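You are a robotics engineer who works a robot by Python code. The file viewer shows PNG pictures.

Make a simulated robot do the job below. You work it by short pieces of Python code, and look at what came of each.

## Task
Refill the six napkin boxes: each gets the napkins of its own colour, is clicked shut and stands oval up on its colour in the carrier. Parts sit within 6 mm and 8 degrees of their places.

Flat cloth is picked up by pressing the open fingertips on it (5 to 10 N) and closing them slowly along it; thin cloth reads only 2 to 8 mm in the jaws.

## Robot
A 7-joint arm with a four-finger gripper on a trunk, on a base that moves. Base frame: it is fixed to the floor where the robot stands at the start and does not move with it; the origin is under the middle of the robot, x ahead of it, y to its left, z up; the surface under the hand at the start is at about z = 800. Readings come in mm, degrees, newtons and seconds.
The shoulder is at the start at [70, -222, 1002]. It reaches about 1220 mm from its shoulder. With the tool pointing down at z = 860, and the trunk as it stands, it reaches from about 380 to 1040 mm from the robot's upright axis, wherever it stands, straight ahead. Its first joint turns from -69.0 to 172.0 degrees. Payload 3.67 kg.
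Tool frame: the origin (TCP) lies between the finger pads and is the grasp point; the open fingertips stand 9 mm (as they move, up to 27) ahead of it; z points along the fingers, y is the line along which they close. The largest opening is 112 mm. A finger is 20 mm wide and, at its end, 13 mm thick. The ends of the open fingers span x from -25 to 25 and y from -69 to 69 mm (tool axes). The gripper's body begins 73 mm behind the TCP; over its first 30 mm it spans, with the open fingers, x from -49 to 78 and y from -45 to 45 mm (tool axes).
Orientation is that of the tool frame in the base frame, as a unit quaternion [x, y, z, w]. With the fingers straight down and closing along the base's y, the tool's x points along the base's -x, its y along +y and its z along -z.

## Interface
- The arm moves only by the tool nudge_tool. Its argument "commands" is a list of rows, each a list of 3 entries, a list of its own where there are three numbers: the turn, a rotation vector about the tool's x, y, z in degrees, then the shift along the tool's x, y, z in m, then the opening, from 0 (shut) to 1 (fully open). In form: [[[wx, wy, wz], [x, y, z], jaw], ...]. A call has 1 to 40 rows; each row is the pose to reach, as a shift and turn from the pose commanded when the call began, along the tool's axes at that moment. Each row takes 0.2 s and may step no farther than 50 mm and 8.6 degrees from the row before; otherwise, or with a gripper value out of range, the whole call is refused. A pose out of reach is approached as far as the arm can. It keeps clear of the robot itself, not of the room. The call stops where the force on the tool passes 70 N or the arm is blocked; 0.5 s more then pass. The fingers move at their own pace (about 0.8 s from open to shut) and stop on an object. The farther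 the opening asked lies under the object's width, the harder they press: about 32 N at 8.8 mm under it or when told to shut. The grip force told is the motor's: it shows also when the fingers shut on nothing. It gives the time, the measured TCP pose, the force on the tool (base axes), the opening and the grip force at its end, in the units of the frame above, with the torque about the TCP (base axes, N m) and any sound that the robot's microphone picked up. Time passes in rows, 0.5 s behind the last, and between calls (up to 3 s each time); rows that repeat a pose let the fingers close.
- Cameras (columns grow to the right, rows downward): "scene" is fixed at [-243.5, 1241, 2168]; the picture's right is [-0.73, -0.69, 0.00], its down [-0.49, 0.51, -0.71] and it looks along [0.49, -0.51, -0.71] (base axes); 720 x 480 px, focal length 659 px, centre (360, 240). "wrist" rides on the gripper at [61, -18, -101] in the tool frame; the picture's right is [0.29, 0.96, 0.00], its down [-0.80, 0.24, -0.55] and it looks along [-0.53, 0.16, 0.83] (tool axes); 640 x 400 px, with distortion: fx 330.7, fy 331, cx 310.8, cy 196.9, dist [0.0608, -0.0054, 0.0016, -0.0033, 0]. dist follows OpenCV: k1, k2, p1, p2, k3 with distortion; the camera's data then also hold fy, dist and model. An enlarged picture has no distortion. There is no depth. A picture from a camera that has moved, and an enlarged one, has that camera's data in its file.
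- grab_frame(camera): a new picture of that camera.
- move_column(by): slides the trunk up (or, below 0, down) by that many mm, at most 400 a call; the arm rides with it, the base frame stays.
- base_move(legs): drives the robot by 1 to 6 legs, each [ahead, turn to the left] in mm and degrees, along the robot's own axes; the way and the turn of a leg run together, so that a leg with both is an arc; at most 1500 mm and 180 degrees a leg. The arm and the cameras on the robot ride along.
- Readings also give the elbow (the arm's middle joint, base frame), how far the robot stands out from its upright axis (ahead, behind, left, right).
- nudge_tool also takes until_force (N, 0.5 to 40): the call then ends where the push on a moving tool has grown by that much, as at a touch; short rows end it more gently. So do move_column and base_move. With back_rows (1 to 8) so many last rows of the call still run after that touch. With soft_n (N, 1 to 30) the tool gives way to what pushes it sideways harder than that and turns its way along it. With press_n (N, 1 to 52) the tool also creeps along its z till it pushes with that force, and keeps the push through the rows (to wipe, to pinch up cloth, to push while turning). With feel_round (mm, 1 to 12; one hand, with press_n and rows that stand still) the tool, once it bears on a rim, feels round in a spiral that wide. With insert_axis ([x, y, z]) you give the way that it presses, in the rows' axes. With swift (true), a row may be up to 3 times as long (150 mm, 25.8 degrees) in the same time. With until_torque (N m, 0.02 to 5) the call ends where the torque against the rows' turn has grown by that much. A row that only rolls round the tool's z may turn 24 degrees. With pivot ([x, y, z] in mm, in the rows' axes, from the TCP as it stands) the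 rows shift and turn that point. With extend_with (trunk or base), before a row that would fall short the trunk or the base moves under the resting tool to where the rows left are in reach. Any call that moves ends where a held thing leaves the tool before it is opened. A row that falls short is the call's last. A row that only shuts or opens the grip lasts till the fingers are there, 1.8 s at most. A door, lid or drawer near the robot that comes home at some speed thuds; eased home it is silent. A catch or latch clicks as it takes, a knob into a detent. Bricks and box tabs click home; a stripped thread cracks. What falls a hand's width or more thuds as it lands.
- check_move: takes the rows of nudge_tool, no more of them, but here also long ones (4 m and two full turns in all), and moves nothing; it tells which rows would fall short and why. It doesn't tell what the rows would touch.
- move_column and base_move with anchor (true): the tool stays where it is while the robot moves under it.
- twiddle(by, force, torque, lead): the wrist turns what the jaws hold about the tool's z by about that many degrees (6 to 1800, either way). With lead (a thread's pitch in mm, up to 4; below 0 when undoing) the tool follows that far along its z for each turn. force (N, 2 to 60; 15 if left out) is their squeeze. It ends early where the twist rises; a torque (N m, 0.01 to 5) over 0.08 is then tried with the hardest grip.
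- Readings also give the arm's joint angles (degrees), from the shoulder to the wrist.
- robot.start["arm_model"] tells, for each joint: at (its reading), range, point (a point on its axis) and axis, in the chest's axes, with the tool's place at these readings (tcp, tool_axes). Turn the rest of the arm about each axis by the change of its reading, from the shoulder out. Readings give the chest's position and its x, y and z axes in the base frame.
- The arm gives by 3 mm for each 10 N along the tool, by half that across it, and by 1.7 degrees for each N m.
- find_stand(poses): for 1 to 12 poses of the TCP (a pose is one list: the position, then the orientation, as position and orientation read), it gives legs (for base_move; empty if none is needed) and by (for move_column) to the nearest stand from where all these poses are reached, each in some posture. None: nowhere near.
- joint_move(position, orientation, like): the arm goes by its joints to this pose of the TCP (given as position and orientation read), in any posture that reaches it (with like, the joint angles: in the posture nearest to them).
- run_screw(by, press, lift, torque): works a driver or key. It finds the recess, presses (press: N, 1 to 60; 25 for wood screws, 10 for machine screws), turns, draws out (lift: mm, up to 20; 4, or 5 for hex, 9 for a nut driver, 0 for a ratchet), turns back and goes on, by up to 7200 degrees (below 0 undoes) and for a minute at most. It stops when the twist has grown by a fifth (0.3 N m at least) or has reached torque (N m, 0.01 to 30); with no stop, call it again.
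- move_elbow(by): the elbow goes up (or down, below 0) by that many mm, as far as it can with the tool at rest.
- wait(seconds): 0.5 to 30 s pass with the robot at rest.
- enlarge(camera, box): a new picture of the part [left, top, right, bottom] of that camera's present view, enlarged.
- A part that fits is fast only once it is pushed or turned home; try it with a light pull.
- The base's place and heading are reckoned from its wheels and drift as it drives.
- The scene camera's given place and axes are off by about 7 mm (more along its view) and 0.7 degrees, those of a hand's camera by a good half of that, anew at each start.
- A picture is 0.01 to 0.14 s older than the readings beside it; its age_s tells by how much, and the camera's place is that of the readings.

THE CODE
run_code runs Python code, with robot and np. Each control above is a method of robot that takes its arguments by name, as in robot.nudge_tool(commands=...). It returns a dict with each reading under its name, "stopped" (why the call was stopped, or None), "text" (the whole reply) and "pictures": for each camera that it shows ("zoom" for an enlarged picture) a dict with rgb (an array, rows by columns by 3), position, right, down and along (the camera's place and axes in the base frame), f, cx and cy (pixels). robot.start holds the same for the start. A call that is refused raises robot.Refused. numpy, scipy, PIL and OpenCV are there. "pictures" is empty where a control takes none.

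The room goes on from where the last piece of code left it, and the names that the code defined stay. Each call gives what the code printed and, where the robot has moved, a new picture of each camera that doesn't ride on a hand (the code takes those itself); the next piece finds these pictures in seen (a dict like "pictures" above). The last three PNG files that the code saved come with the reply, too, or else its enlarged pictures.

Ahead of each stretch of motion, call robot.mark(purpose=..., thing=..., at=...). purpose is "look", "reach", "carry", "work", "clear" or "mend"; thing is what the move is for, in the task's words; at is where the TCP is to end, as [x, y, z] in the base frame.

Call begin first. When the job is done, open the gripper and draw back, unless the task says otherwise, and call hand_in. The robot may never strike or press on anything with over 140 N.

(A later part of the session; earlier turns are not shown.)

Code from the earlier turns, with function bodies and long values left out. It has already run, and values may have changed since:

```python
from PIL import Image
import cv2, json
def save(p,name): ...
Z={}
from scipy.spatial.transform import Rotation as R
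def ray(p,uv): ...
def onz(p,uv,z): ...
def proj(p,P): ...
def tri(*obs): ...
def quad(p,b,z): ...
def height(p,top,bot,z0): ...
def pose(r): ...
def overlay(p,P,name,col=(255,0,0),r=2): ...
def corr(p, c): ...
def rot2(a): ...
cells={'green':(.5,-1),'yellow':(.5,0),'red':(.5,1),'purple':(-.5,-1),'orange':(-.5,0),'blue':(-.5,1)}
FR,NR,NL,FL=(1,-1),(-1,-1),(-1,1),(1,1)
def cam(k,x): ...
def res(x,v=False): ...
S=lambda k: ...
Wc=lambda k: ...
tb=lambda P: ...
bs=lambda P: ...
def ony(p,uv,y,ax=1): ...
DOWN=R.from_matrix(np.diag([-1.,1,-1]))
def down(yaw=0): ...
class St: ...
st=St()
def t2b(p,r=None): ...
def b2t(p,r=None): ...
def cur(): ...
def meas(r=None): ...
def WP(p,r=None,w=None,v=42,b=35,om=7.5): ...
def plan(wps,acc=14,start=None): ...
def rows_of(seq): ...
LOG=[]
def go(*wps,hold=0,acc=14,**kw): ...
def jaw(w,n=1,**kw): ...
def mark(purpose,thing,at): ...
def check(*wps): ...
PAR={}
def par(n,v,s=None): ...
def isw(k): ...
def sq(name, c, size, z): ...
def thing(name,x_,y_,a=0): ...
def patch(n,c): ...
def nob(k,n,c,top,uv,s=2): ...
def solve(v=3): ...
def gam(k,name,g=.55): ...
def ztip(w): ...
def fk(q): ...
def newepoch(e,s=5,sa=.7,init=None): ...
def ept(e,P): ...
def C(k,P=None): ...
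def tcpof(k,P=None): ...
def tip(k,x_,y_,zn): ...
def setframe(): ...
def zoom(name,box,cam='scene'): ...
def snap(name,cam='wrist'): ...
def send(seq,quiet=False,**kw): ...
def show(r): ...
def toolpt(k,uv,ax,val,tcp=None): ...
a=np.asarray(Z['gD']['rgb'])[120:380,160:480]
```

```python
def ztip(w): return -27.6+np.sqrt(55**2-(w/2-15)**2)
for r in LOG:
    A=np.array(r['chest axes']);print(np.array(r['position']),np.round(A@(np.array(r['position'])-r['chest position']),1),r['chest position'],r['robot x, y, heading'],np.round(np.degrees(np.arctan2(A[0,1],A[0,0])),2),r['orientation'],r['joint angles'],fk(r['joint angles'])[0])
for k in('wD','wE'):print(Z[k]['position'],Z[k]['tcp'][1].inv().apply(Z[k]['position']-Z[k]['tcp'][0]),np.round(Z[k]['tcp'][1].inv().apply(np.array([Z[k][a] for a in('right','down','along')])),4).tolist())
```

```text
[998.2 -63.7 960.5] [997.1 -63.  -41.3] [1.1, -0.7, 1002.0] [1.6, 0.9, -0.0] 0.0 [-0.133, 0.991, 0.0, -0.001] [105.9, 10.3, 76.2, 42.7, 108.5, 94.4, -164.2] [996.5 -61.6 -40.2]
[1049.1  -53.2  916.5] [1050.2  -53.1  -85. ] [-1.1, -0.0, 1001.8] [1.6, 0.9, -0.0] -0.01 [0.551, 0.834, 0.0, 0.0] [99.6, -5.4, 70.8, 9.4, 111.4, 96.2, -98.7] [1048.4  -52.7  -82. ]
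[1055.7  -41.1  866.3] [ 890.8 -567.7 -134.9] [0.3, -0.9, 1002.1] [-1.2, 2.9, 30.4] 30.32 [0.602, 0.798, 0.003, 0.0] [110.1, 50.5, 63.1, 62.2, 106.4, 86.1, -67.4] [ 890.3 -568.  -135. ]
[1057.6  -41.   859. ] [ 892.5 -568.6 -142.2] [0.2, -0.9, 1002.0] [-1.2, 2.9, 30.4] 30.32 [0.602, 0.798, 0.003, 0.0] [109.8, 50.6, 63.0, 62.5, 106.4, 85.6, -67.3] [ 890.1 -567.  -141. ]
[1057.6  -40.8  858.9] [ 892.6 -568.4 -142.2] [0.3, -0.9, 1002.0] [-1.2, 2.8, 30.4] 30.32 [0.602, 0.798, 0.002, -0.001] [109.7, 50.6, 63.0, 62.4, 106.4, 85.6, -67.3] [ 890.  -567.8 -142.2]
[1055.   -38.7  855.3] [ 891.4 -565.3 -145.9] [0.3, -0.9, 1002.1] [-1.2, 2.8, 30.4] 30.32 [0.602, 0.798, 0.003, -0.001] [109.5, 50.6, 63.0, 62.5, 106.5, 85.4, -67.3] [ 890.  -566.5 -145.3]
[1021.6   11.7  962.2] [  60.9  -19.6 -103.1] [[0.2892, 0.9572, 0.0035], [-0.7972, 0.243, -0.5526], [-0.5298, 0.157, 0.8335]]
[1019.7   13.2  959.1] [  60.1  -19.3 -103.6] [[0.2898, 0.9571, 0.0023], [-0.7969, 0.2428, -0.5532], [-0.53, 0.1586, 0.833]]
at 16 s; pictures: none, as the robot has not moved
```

```python
def gray(k): return cv2.cvtColor(np.asarray(Z[k]['rgb']).astype(np.uint8),cv2.COLOR_RGB2GRAY).astype(np.float32)
def shift(k1,k2,box,m=25):
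    l,t,r,b=box;A=gray(k1)[t:b,l:r];B=gray(k2);l0,t0=max(l-m,0),max(t-m,0)
    s=cv2.matchTemplate(B[t0:b+m,l0:r+m],A,cv2.TM_CCOEFF_NORMED);j,i=np.unravel_index(s.argmax(),s.shape)
    f=lambda a,b,c:(a-c)/(2*(a-2*b+c))
    return np.array([l0+i+f(s[j,i-1],s[j,i],s[j,i+1])-l,t0+j+f(s[j-1,i],s[j,i],s[j+1,i])-t]),s.max()
print(shift('gD','gE',(235,50,380,150)),shift('gD','gE',(420,240,700,420)),shift('gD','gE',(140,300,200,360)))
c=C('gD');P=bs([1004,-300,960]);print([np.round(proj(c,P+bs(d))[0]-proj(c,P)[0],2).tolist() for d in np.eye(3)])
for k in('wD','wE'):print([tb(onz(C(k),q,846.5)) for q in ([(531,65),(381,299)] if k=='wD' else [(538,68),(384,308),(129,255)])])
```

```text
(array([-0.8,  7.8]), np.float32(0.96690685)) (array([ 0.1, -0.1]), np.float32(0.96484095)) (array([ 0.2, -0.2]), np.float32(0.96336144))
[[-1.86, -0.56], [-1.04, 1.08], [-0.06, -1.82]]
[array([1061.3, -271.9,  846.5]), array([1062.2, -387.8,  846.5])]
[array([1060.5, -269.8,  846.5]), array([1062.8, -387.9,  846.5]), array([ 942.3, -387.8,  846.5])]
at 16 s; pictures: none, as the robot has not moved
```

```python
def sync(g=.3,gp=None):
    p,q=pose(st.last);gp=g if gp is None else gp
    st.p=st.p+(p-st.p)*gp;st.R=R.from_rotvec((q*st.R.inv()).as_rotvec()*g)*st.R
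st.R=pose(st.last)[1];st.p=st.p+st.Rb.apply([.7,.8,0])
mark('mend','base of a napkin box',[947,-330,865])
go(WP([1004,-330,862],down(-90),w=80,v=4,b=2),WP([1004,-330,890],w=60,v=15,b=12),WP([947,-330,890],w=14,v=20,b=12),WP([947,-330,865],v=10))
zoom('gF',[320,75,400,145]);snap('wF');
```

```text
t 18.6 p [ 946.  -328.1  866.9] rpy [ -0.4  -0.4 -90.1] F [ 0.9 -0.6  0.9] M [-0.03, 0.01, 0.01] w 13.9 g 0.1 q [114, 56, 62, 75, 104, 86, -61]
at 19 s; pictures: scene, gF.png, wF.png
```

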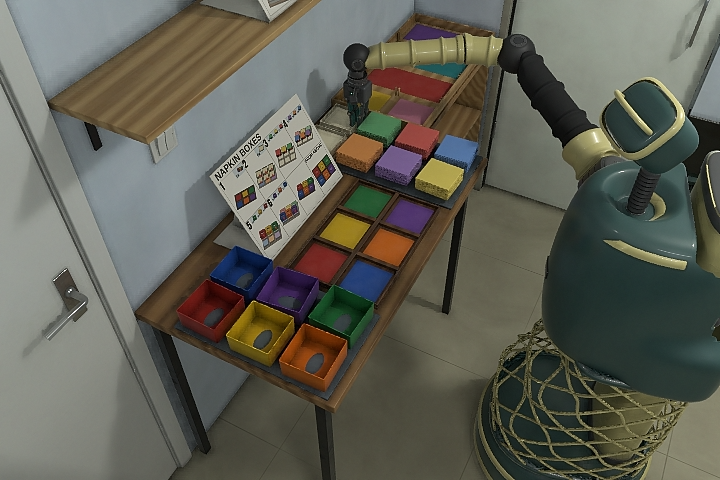

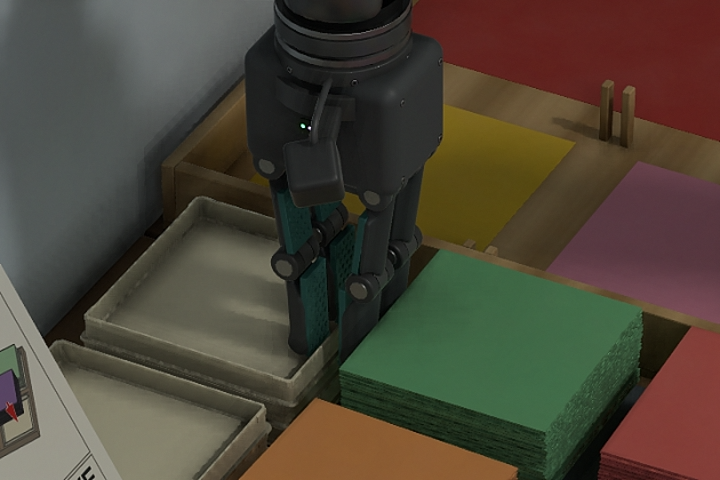

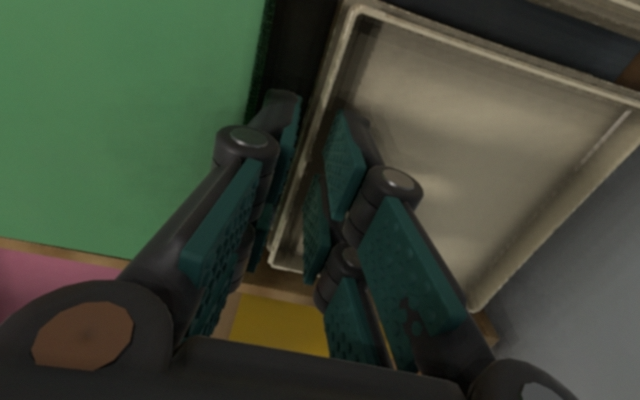

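```python
jaw(0)
mark('carry','base of the green box',[701,-36,845])
go(WP([947,-330,925],v=25,b=25),WP([790,-220,930],b=80),WP([701,-36,905],b=30),WP([701,-36,865],v=18))
zoom('gG',[330,140,430,230]);snap('wG');
```

```text
t 19.5 p [ 946.3 -328.7  867. ] rpy [ -0.4  -0.4 -90. ] F [ 0.5  0.5 -0.4] M [-0.01, 0.01, 0.0] w 1.6 g 27.1 q [114, 56, 62, 75, 104, 86, -61] ['mean force: [-0.12, -0.09, -0.02]']
t 23.4 p [702.4 -35.6 865.7] rpy [ -0.4  -0.4 -90. ] F [-0.  -0.4 -0.7] M [0.01, 0.04, 0.01] w 1.6 g 27.7 q [119, 49, 64, 114, 106, 80, -17]
at 23 s; pictures: scene, gG.png, wG.png
```

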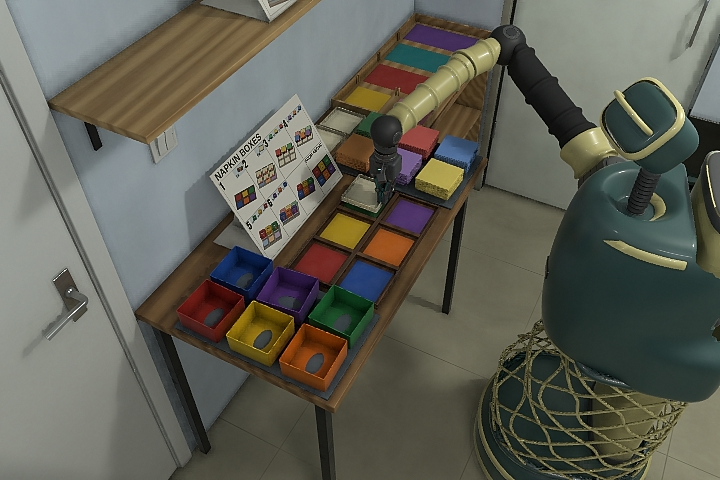

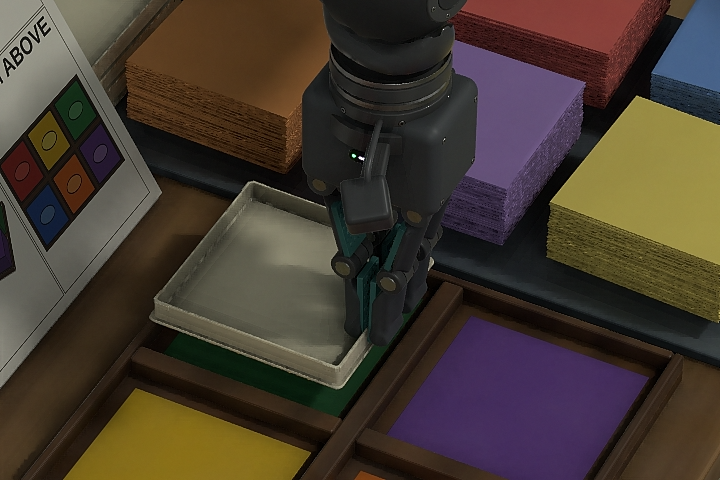

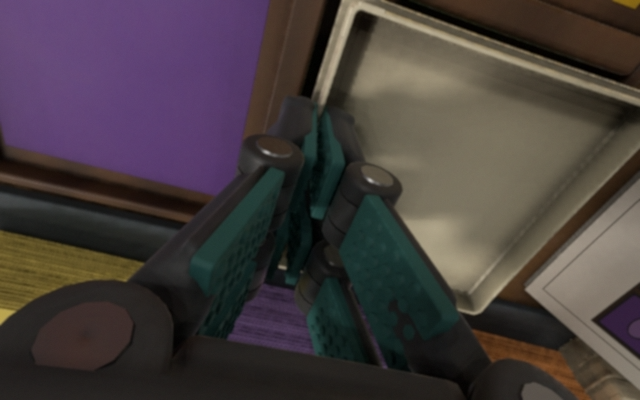

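```python
print('scene rim',[tb(onz(C('gG'),q,846)) for q in [(249,180),(153,297),(337,369)]])
print('wrist rim',[tb(onz(C('wG'),q,846)) for q in [(346,-3),(473,315)]])
print('tri FR',tb(tri((C('gG'),(249,180)),(C('wG'),(473,315)))[0]))
print('purple patch wrist',[tb(onz(C('wG'),q,806.5)) for q in [(216,196),(0,143)]],'expected',618.2+55.2,-36-55.2)
print('patch scene',[tb(onz(C('gG'),q,806.5)) for q in [(472,317),(646,377),(136,389),(311,451)]])
print('divider top', [ony(C('gG'),q,y) for q,y in [((141,346),34-6),((128,362),34+6)]])
def skew(v): return np.array([[0,-v[2],v[1]],[v[2],0,-v[0]],[-v[1],v[0],0]])
st.P=np.diag([1.,1,1]+[np.radians(.4)**2]*3);st.pk=st.p.copy()
def kf(r,use=True):
    F=np.eye(6);F[:3,3:]=-skew(st.p-st.pk);st.P=F@st.P@F.T+np.diag([.01]*3+[np.radians(.01)**2]*3)
    if use:
        p,q=pose(r);y=np.r_[p-st.p,(q*st.R.inv()).as_rotvec()]
        K=st.P@np.linalg.inv(st.P+np.diag([1.3**2]*3+[np.radians(.3)**2]*3));d=K@y
        st.p=st.p+d[:3];st.R=R.from_rotvec(d[3:])*st.R;st.P=(np.eye(6)-K)@st.P
    st.pk=st.p.copy()
_send=send
def send(seq,quiet=False,**kw):
    r=_send(seq,quiet,**kw)
    if r['stopped'] or kw.get('press_n'): st.P[2,2]+=1
    if kw.get('soft_n') or kw.get('feel_round') or 'out of reach' in r['text']: st.P=np.diag([1.5,1.5,1.5]+[np.radians(.3)**2]*3);st.pk=st.p.copy()
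    else: kf(r,use=np.linalg.norm(r['force'])<2.5)
    return r
kf(st.last);print(cur()[0],(cur()[1]*DOWN.inv()).as_euler('xyz',degrees=True))
```

```text
scene rim [array([818.1, -95.7, 846. ]), array([819. ,  16.7, 846. ]), array([702.5,  20.9, 846. ])]
wrist rim [array([697. ,  23.6, 846. ]), array([816.8, -96.4, 846. ])]
tri FR [819.8 -99.  843.1]
purple patch wrist [array([664.2, -90.4, 806.5]), array([558.8, -90.4, 806.5])] expected 673.4000000000001 -91.2
patch scene [array([672.1, -89.8, 806.5]), array([565.1, -90.3, 806.5]), array([812.5,  49.9, 806.5]), array([704. ,  48.2, 806.5])]
divider top [array([821.2,  28. , 817.3]), array([822.9,  40. , 814.3])]
[701.5 -35.9 865.3] [ -0.2  -0.3 -90. ]
at 23 s; pictures: none, as the robot has not moved
```

```python
r=go(WP([701,-35.5,835],down(-90),v=4.5),until_force=3)
zoom('gH',[335,165,415,225]);
```

```text
t 25.3 p [700.9 -35.5 845.3] rpy [ -0.   -0.2 -90.1] F [-0.2 -1.2  1.2] M [0.01, 0.02, 0.01] w 1.6 g 27.4 q [118, 49, 63, 114, 104, 78, -16] ['stopped in row 7: the force on the tool changed by as much as was asked; the commanded pose now lies on the ro']
at 25 s; pictures: scene, gH.png
```

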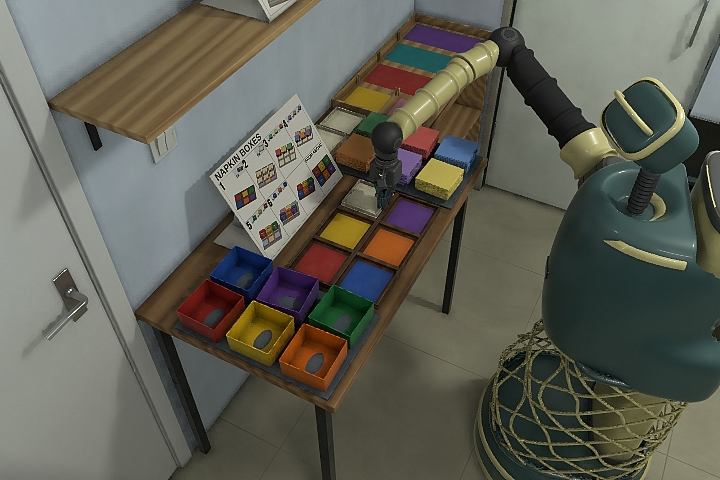

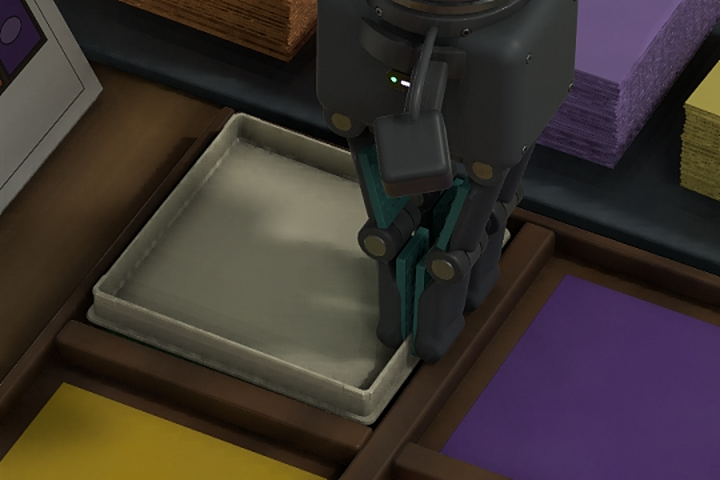

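```python
def release_tray(name):
    p=cur()[0];mark('clear',name,p+[0,0,40]);send([(p+[0,0,1.2],cur()[1],14)]*2,quiet=True)
def fetch_tray(y,z,x=947,w=14,via=[800,-230,925]):
    p=cur()[0];mark('reach','base of a napkin box',[x,y,z])
    go(WP([p[0],p[1],915],v=30,b=35,w=w),WP(via,b=80),WP([x,y,915],down(-90),b=25),WP([x,y,z+25],v=25,b=0),WP([x,y,z],v=10))
release_tray('base of the green box')
fetch_tray(-330,852)
zoom('gF',[320,75,400,145]);snap('wF');zoom('gH',[335,165,415,225]);
```

```text
t 30.6 p [ 945.  -328.6  854. ] rpy [ -0.   -0.2 -90.1] F [ 0.7  0.  -0.1] M [0.01, -0.02, -0.01] w 13.7 g 0.0 q [114, 57, 61, 76, 105, 84, -61]
at 31 s; pictures: scene, gF.png, wF.png, gH.png
```

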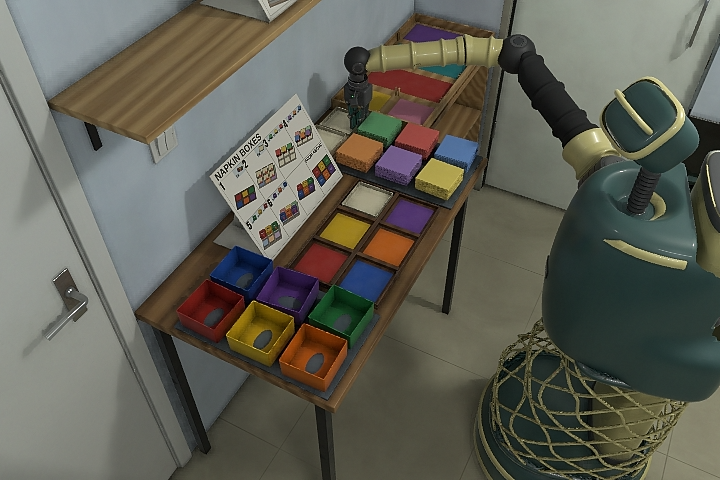

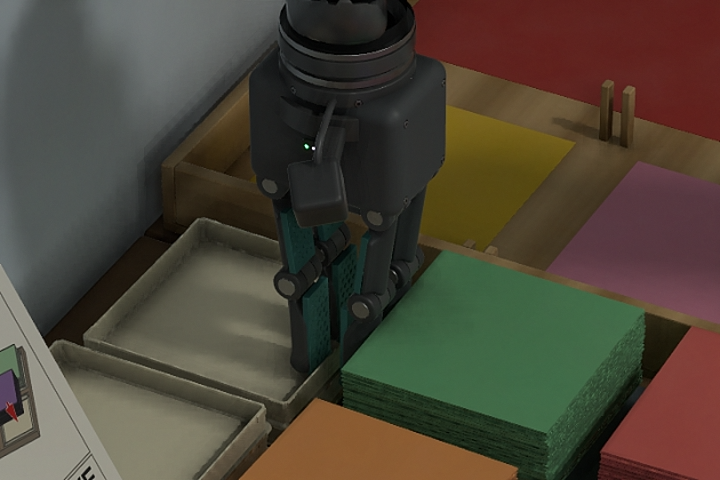

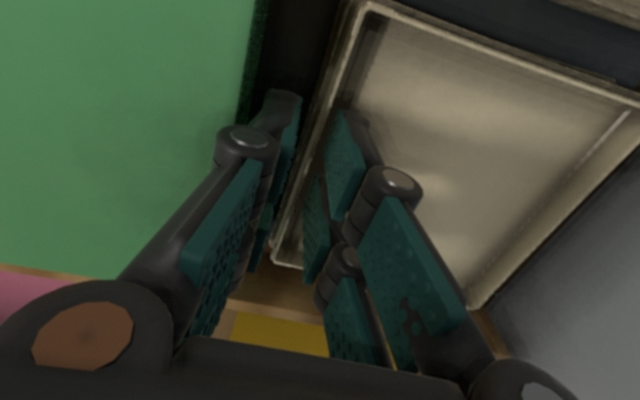

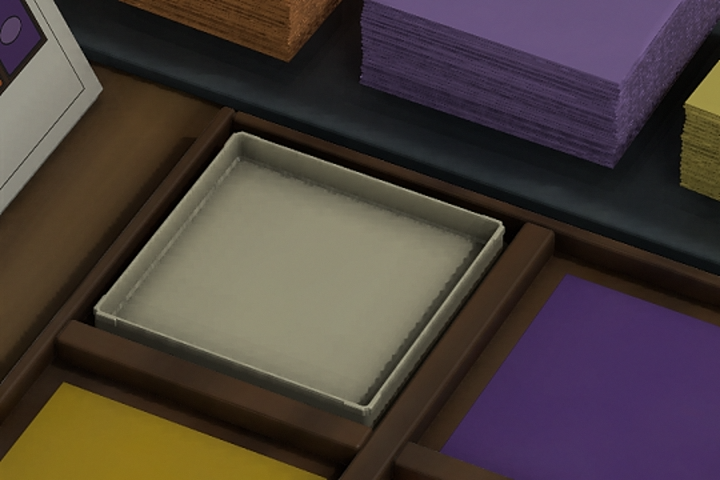

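```python
CELL={n:np.array([688.2+140*c[0],104+140*c[1]]) for n,c in cells.items()}
def carry_tray(n,via=[790,-220,930],off=(-57,0),yaw=-90):
    p=cur()[0];q=CELL[n]+off
    jaw(0)
    mark('carry','base of the %s box'%n,[q[0],q[1],845])
    go(WP([p[0]+1,p[1],925],v=25,b=25),WP(via,b=80),WP([q[0],q[1],905],down(yaw),b=30),WP([q[0],q[1],855],v=18))
    return q
def set_tray(n,q):
    r=go(WP([q[0],q[1],837],v=4),until_force=3)
    assert r['stopped'] and meas(r)[0][2]<848.5
q=carry_tray('yellow')
print([tb(onz(C(zoom('gG',[300,170,400,260]) and 'gG'),u,836)) for u in []])
overlay(C('gG'),bs([[CELL['yellow'][0]+a*58,CELL['yellow'][1]+b*58,835] for a,b in(FR,NR,NL,FL)]),'gG.png',r=3)
```

```text
t 31.1 p [ 945.4 -328.7  853.5] rpy [ -0.   -0.2 -90.1] F [-0.4 -0.2 -0.2] M [0.02, -0.01, -0.02] w 1.7 g 27.4 q [114, 57, 61, 75, 105, 84, -61] ['mean force: [-0.08, 0.24, 0.16]']
t 35.3 p [701.1 104.5 854.1] rpy [ -0.   -0.2 -90.1] F [ 1.1 -0.2 -0.2] M [-0.03, -0.0, -0.01] w 1.7 g 27.1 q [116, 34, 66, 107, 108, 76, -10] 
[]
at 35 s; pictures: scene, gG.png
```

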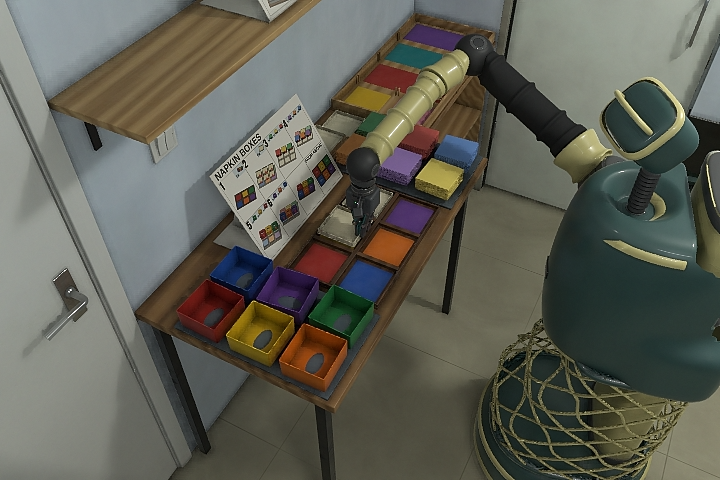

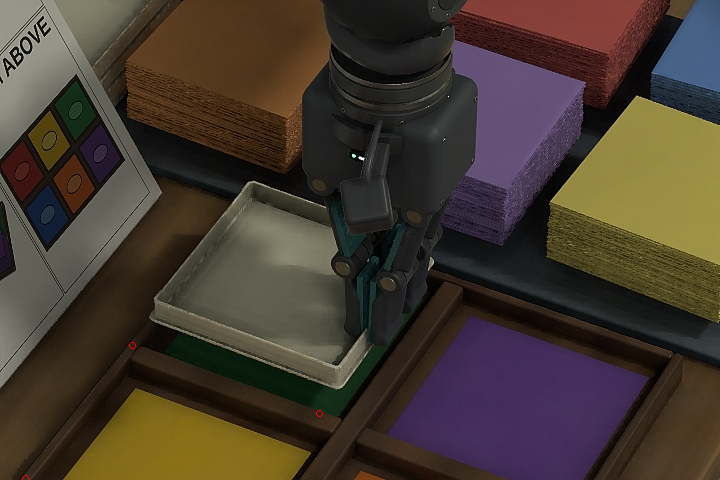

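```python
def zat(name,P,half=45,cam='scene'):
    u,v=proj(C('full'),bs(P))[0];return zoom(name,[u-half,v-half*2/3,u+half,v+half*2/3])
def sqpts(c,s,z,a=0): return np.array([np.r_[c[:2],z]+rot2(a)@[i*s/2,j*s/2,0] for i,j in(FR,NR,NL,FL)])
def chk_tray(n,name='gG'):
    zat(name,[*CELL[n],830]);overlay(C(name),bs(sqpts(CELL[n],116,meas()[0][2]-19.5)),name+'.png',r=3)
chk_tray('yellow')
```

```text
at 35 s; pictures: gG.png
```

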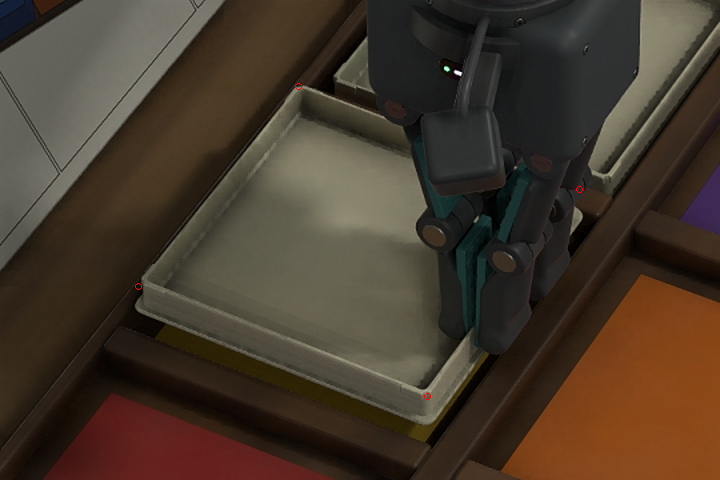

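```python
set_tray('yellow',q);release_tray('base of the yellow box')
fetch_tray(-197.5,865,x=949,via=[780,-185,925])
zat('gF',[970,-192,860]);snap('wF');
```

```text
t 36.8 p [701.1 104.3 844.6] rpy [ -0.   -0.2 -90.1] F [ 0.8 -0.1 -0.1] M [0.0, 0.04, 0.03] w 1.7 g 27.3 q [115, 34, 66, 107, 107, 75, -10] ['stopped in row 5: the force on the tool changed by as much as was asked; the commanded pose now lies on the ro']
t 41.4 p [ 948.9 -198.2  865.8] rpy [  0.2   0.1 -89.8] F [-0.8 -0.3 -0.6] M [-0.03, -0.04, -0.03] w 14.1 g 0.0 q [113, 48, 62, 77, 107, 83, -52]
at 41 s; pictures: scene, gF.png, wF.png
```

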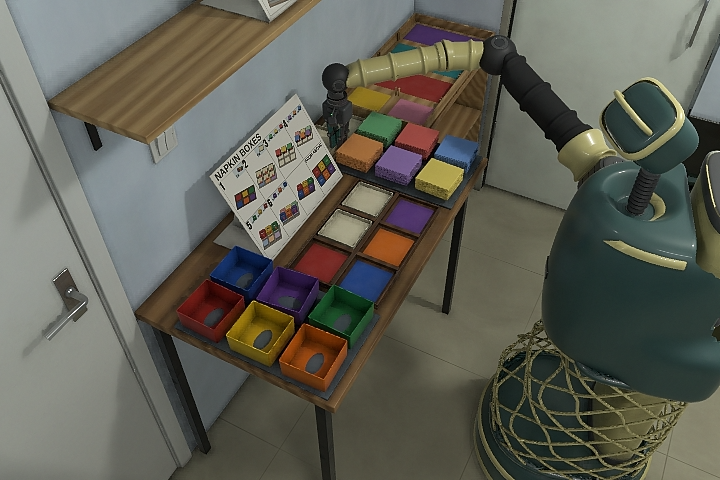

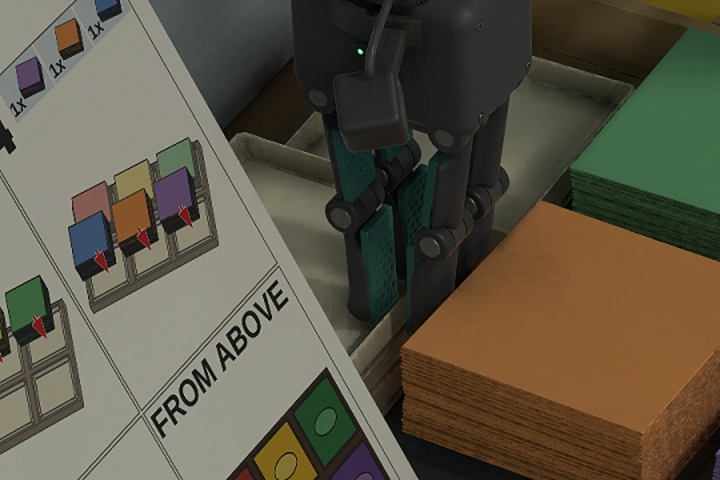

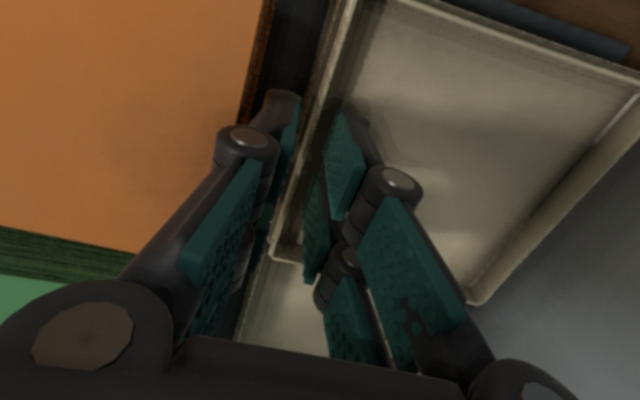

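```python
q=carry_tray('red',via=[735,-190,930],off=(-57,-5))
chk_tray('red')
```

```text
t 41.9 p [ 948.3 -197.3  866.1] rpy [  0.    0.2 -89.8] F [-0.9  0.7 -0.6] M [-0.01, 0.0, 0.03] w 1.6 g 27.4 q [113, 48, 62, 77, 107, 84, -52] ['mean force: [0.16, -0.15, 0.3]']
t 47.1 p [701.3 238.3 856.8] rpy [  0.    0.2 -89.8] F [-0.4  0.2  0.1] M [0.03, 0.02, -0.02] w 1.6 g 27.4 q [113, 20, 68, 95, 111, 75, -7]
at 47 s; pictures: scene, gG.png
```

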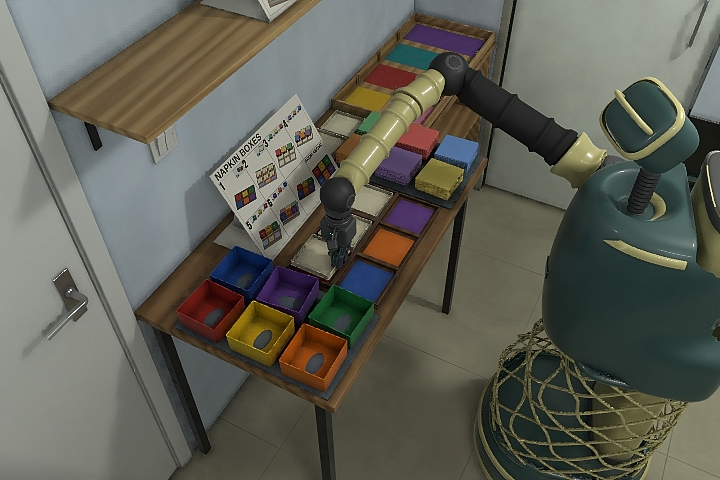

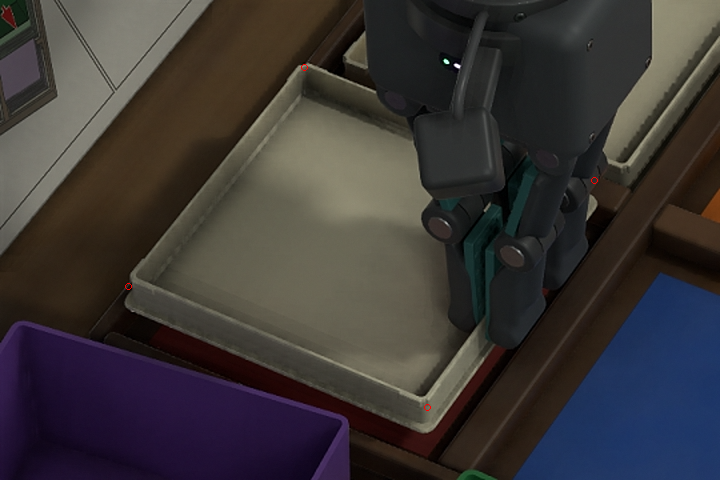

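```python
set_tray('red',q);release_tray('base of the red box')
def fetch_tray(y,z,x=947,w=14,via=[800,-230,925],yaw=-90):
    p=cur()[0];mark('reach','base of a napkin box',[x,y,z])
    go(WP([p[0],p[1],915],v=30,b=35,w=w),WP(via,b=80),WP([x,y,920],down(yaw),b=22),WP([x,y,z+25],v=20,b=0),WP([x,y,z],v=10))
fetch_tray(-197.5,851.5,x=949,w=12,via=[760,-185,925])
zat('gF',[970,-192,860]);snap('wF');
```

```text
t 48.7 p [700.9 238.  845.6] rpy [  0.    0.2 -89.8] F [1.4 0.8 0.6] M [-0.02, 0.01, 0.03] w 1.6 g 27.6 q [112, 20, 68, 96, 110, 75, -7] ['stopped in row 5: the force on the tool changed by as much as was asked; the commanded pose now lies on the ro']
t 54.6 p [ 949.1 -196.9  849.9] rpy [  0.   0. -90.] F [-0.8 -1.7  4.1] M [-0.06, -0.08, -0.04] w 12.0 g 0.0 q [112, 48, 62, 77, 107, 82, -52]
at 55 s; pictures: scene, gF.png, wF.png
```

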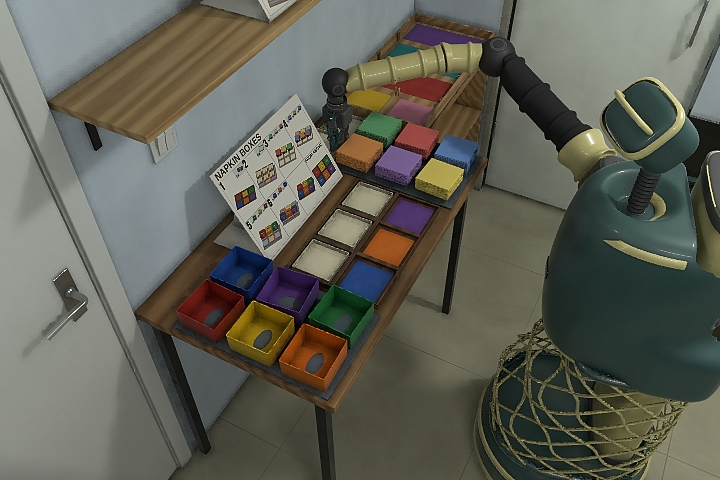

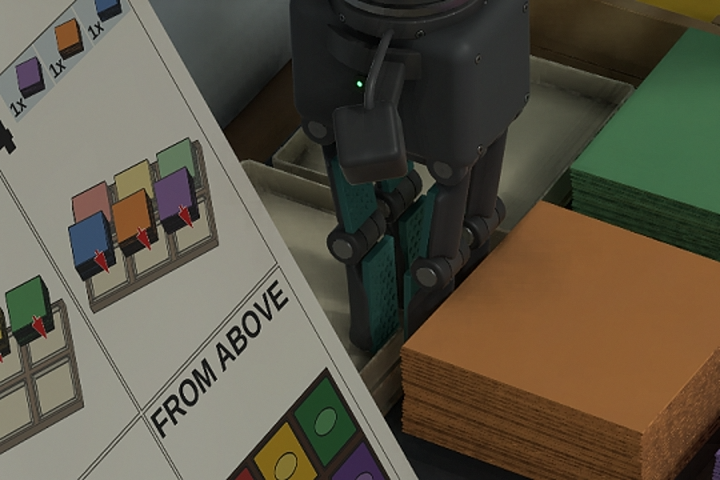

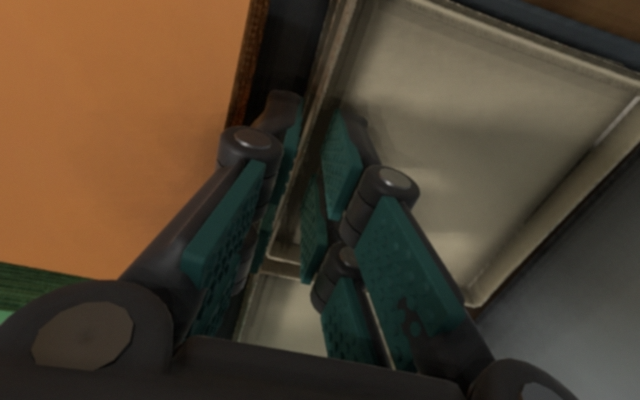

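```python
p,r_=cur();send([(p+[0,0,2.5],r_,12)],quiet=True)
q=carry_tray('blue',via=[700,-190,930],off=(-57,-5))
chk_tray('blue')
```

```text
t 56.4 p [ 949.7 -197.   852.9] rpy [ -0.1   0.1 -89.9] F [-0.5  1.2  0.1] M [-0.02, 0.05, 0.0] w 1.6 g 27.0 q [112, 48, 62, 77, 107, 82, -52] ['mean force: [-0.12, 0.04, -0.02]']
t 62.1 p [561.4 239.  853.2] rpy [ -0.1   0.1 -89.9] F [1.4 0.6 0. ] M [0.03, 0.0, -0.01] w 1.6 g 27.5 q [117, 19, 69, 112, 111, 71, 9]
at 62 s; pictures: scene, gG.png
```

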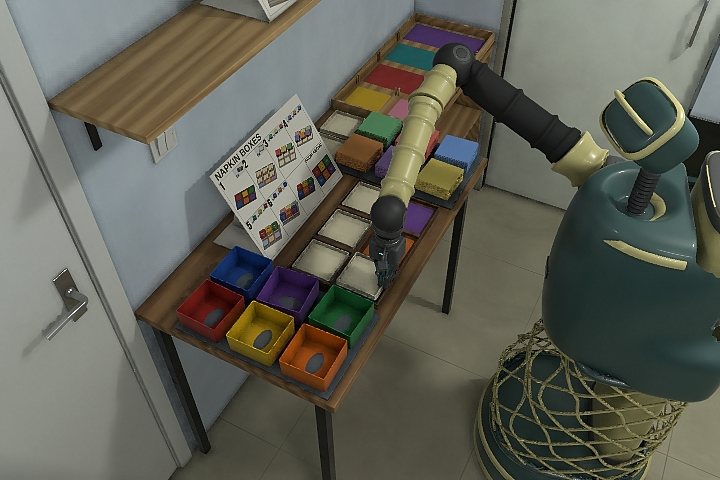

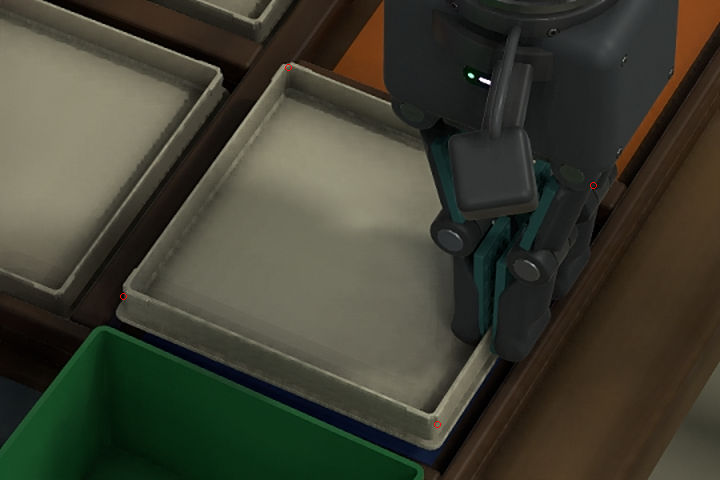

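```python
set_tray('blue',q);release_tray('base of the blue box')
p=cur()[0];mark('reach','base of a napkin box',[1004.5,-249.5,838])
go(WP([p[0],p[1],915],v=30,b=35,w=11),WP([780,-200,930],down(-20),b=80),WP([1004.5,-249.5,920],down(0),b=25),WP([1004.5,-249.5,856],v=20))
zat('gF',[1004,-250,850]);snap('wF');
```

```text
t 63.5 p [563.2 240.3 845.2] rpy [ -0.1   0.1 -89.9] F [-0.4 -0.4  1.4] M [-0.06, 0.04, 0.02] w 1.6 g 27.1 q [117, 19, 68, 112, 110, 70, 9] ['stopped in row 4: the force on the tool changed by as much as was asked; the commanded pose now lies on the ro']
t 69.3 p [1005.2 -249.2  856.9] rpy [-0.3 -0.2  0.1] F [ 0.5  0.6 -0.1] M [-0.0, 0.02, 0.03] w 11.3 g 0.0 q [105, 47, 71, 65, 102, 87, -150]
at 69 s; pictures: scene, gF.png, wF.png
```

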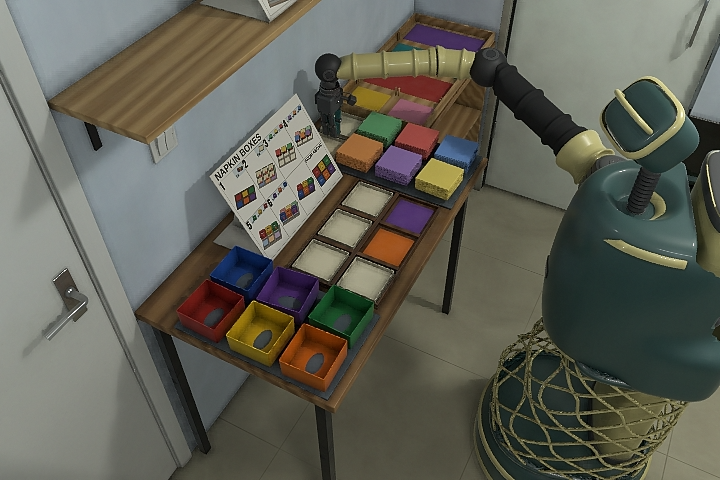

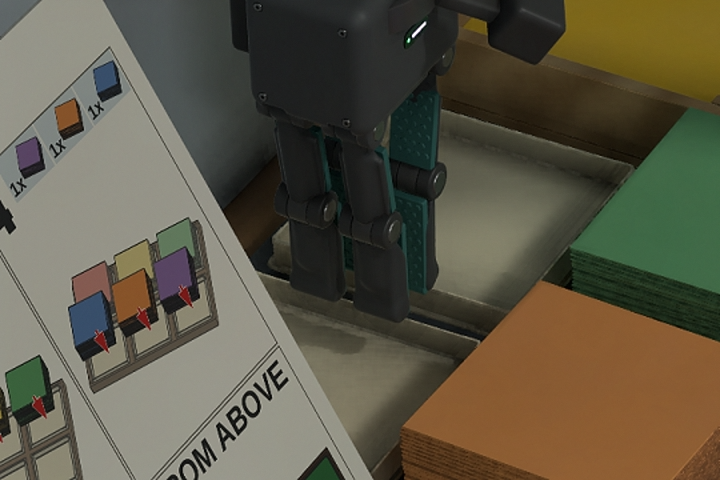

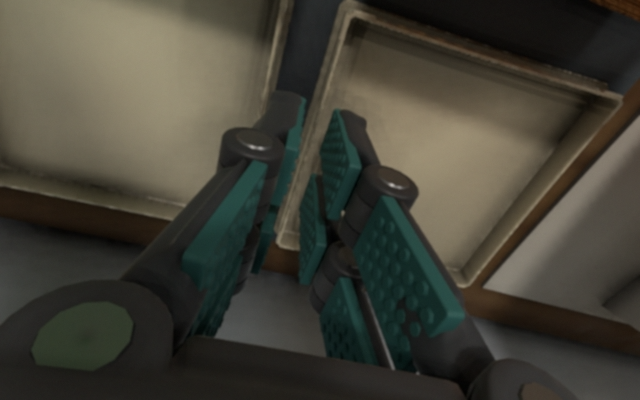

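```python
def campt(k,uv,val,ax=2):
    # point in tool axes from a wrist picture, using the fitted mount only (free of reading noise)
    o,d=ray(wcam(k),uv);return o+d*(val-o[ax])/d[ax]
M0=np.mean([Z[k]['tcp'][1].inv().apply(np.array([Z[k][a] for a in('right','down','along')])) for k in Z if isw(k) and 'tcp' in Z[k]],0)
PP=np.array([Z[k]['tcp'][1].inv().apply(Z[k]['position']-Z[k]['tcp'][0]) for k in Z if isw(k) and 'tcp' in Z[k]]);print(PP.mean(0),PP.std(0),np.round(M0,4).tolist())
u_,s_,v_=np.linalg.svd(M0);M0=u_@v_;P0=PP.mean(0)
def wcam(k,P=None):
    q=dict(Z[k]);q['position']=P0;q['right'],q['down'],q['along']=M0;return corr(q,np.array([(P or PAR)['cw%d'%i] for i in range(6)]))
for uv in [(349,9),(279,247),(624,101),(466,289),(288,3),(268,92)]: print(campt('wF',uv,856.5-818.5))
```

```text
[  62.   -18.5 -102.7] [0.8 1.  0.7] [[0.2881, 0.9576, -0.0001], [-0.7973, 0.2398, -0.5539], [-0.5304, 0.1597, 0.8326]]
[55.8  0.1 38. ]
[-61.6   4.1  38. ]
[ 56.9 117.1  38. ]
[-59.9 119.   38. ]
[ 51. -21.  38.]
[ 18.9 -20.9  38. ]
at 69 s; pictures: none, as the robot has not moved
```

```python
go(WP([1006,-247,838],v=10))
q=carry_tray('orange',via=[730,-235,930],off=(0,-57),yaw=0)
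chk_tray('orange');snap('wG');
```

```text
t 70.9 p [1003.7 -246.   838.9] rpy [-0.3 -0.2 -0.1] F [ 0.7 -0.7  0.4] M [0.02, -0.02, 0.0] w 11.3 g 0.1 q [104, 47, 71, 65, 102, 86, -150] 
t 71.5 p [1004.  -246.1  838.4] rpy [-0.1 -0.2 -0.1] F [0.3 0.3 0.5] M [-0.0, -0.01, -0.02] w 1.6 g 27.4 q [104, 47, 71, 65, 102, 86, -150] ['mean force: [-0.35, -0.27, 0.04]']
t 76.3 p [617.2  47.5 856.5] rpy [-0.1 -0.1 -0.1] F [-0.  -0.1 -0.2] M [-0.02, -0.0, 0.0] w 1.6 g 26.8 q [113, 43, 72, 121, 104, 80, -92]
at 76 s; pictures: scene, gG.png, wG.png
```

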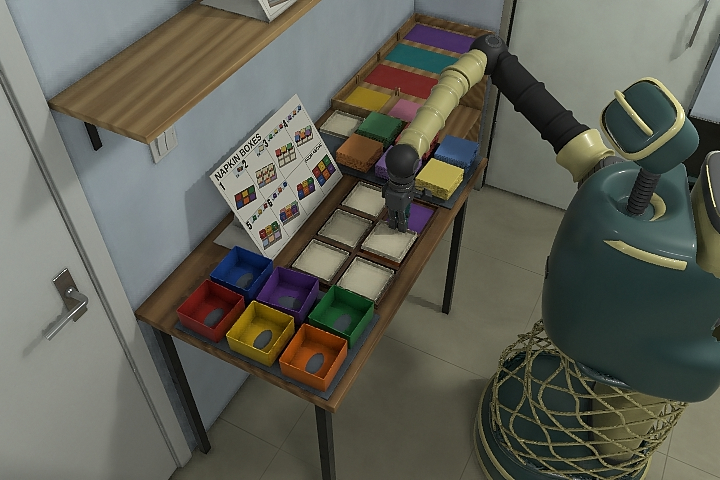

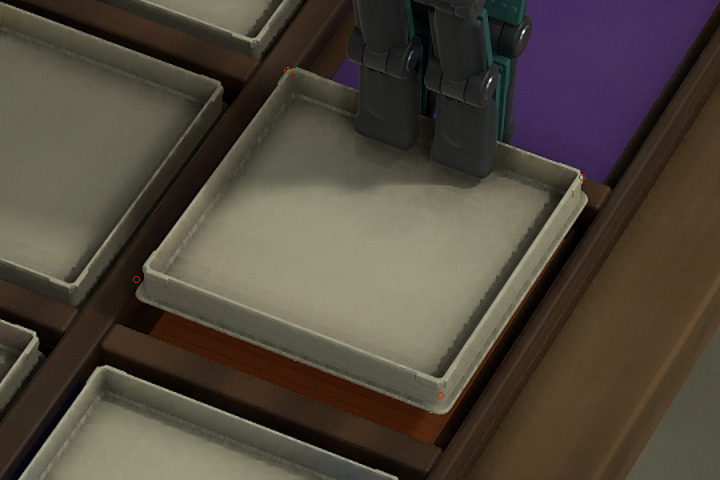

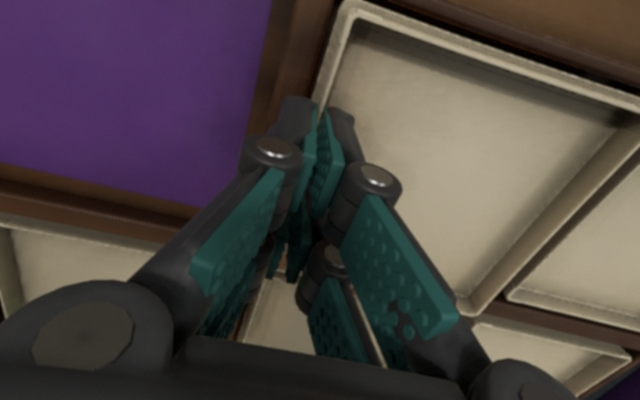

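```python
set_tray('orange',q+[0,.5]);release_tray('base of the orange box')
fetch_tray(-271.5,838.5,x=1006,w=14,via=[790,-220,925],yaw=0)
snap('wF')
print(campt('wF',(349,0),20))
```

```text
t 77.8 p [618.3  46.4 846. ] rpy [ 0.1 -0.   0.1] F [0.8 0.9 2.3] M [-0.05, 0.02, 0.02] w 1.6 g 27.5 q [112, 43, 72, 121, 103, 80, -92] ['stopped in row 5: the force on the tool changed by as much as was asked; the commanded pose now lies on the ro']
t 83.0 p [1007.3 -272.2  837.3] rpy [ 0.1 -0.   0.1] F [-0.5 -0.2  0.9] M [-0.02, -0.0, 0.0] w 14.0 g 0.0 q [105, 48, 69, 64, 103, 86, -152] 
[58.8 -2.8 20. ]
at 83 s; pictures: scene, wF.png
```

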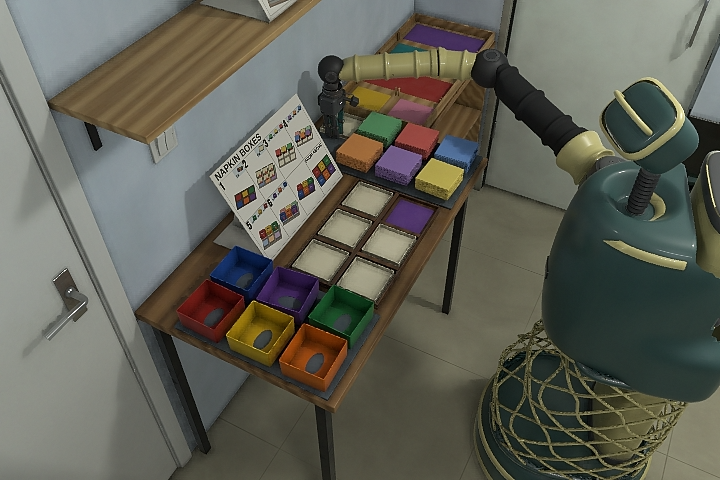

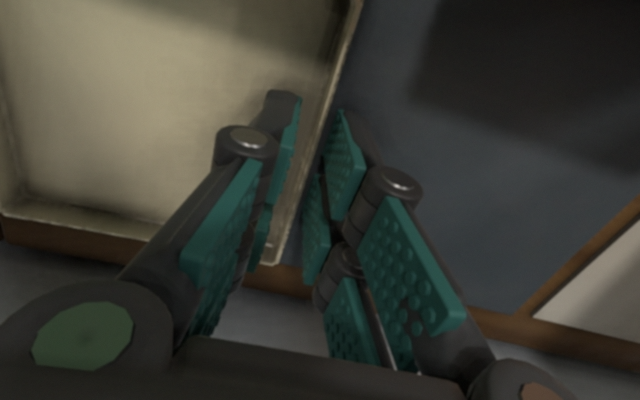

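```python
print(campt('wF',(273,266),19),campt('wF',(0,214),19))
p,r_=cur();send([(p+[0,0,1],r_,14)],quiet=True)
q=carry_tray('purple',via=[780,-200,930],off=(2,57),yaw=0)
chk_tray('purple');
```

```text
[-57.3   1.6  19. ] [ -59.7 -114.6   19. ]
t 84.3 p [1006.9 -271.2  838.4] rpy [ 0.2 -0.   0.1] F [ 0.1 -0.3 -0.1] M [0.04, -0.04, 0.0] w 1.5 g 27.3 q [105, 48, 69, 64, 103, 86, -152] ['mean force: [-0.2, -0.03, -0.18]']
t 88.6 p [619.5  21.4 856. ] rpy [ 0.2 -0.  -0.1] F [ 0.3  0.3 -0.5] M [0.03, -0.04, -0.04] w 1.5 g 27.5 q [114, 46, 72, 122, 103, 81, -93]
at 89 s; pictures: scene, gG.png
```

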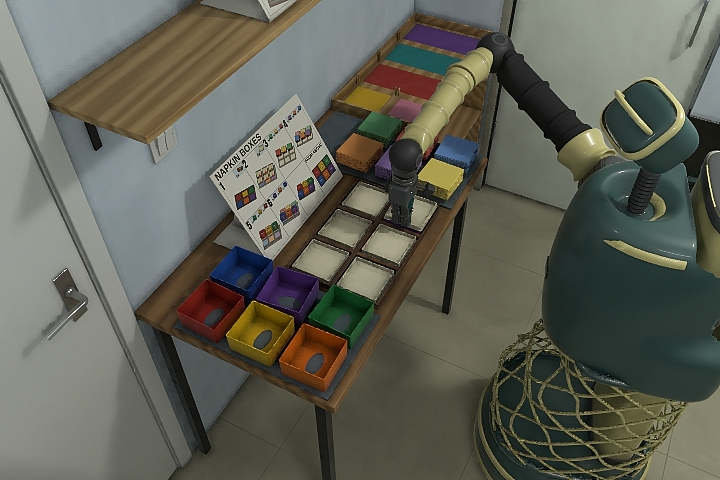

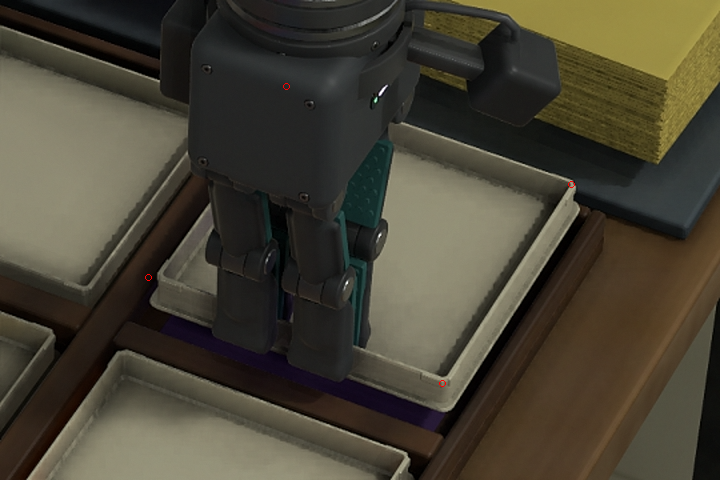

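```python
set_tray('purple',q+[-.5,0]);release_tray('base of the purple box')
p=cur()[0];mark('reach','green napkins',[866,-329.7,848])
go(WP([p[0],p[1],880],v=30,b=15,w=14),WP([p[0]+40,p[1]-45,925],w=50,b=60),WP([866,-329.7,925],down(1.2),112,b=25),WP([866,-329.7,888],v=20))
snap('wN');zat('gN',[866,-330,870]);zoom('tr',[280,170,450,310]);
```

```text
t 90.0 p [619.5  21.5 845.6] rpy [ 0.1 -0.  -0.1] F [0.7 0.6 0.9] M [0.03, 0.0, 0.0] w 1.5 g 27.6 q [113, 46, 71, 122, 102, 80, -93] ['stopped in row 5: the force on the tool changed by as much as was asked; the commanded pose now lies on the ro']
t 93.9 p [ 866.1 -330.6  886.8] rpy [0.1 0.1 1.1] F [-0.1  0.2 -0.4] M [0.0, 0.01, -0.01] w 111.2 g 0.2 q [114, 66, 69, 90, 100, 91, -145]
at 94 s; pictures: scene, wN.png, gN.png, tr.png
```

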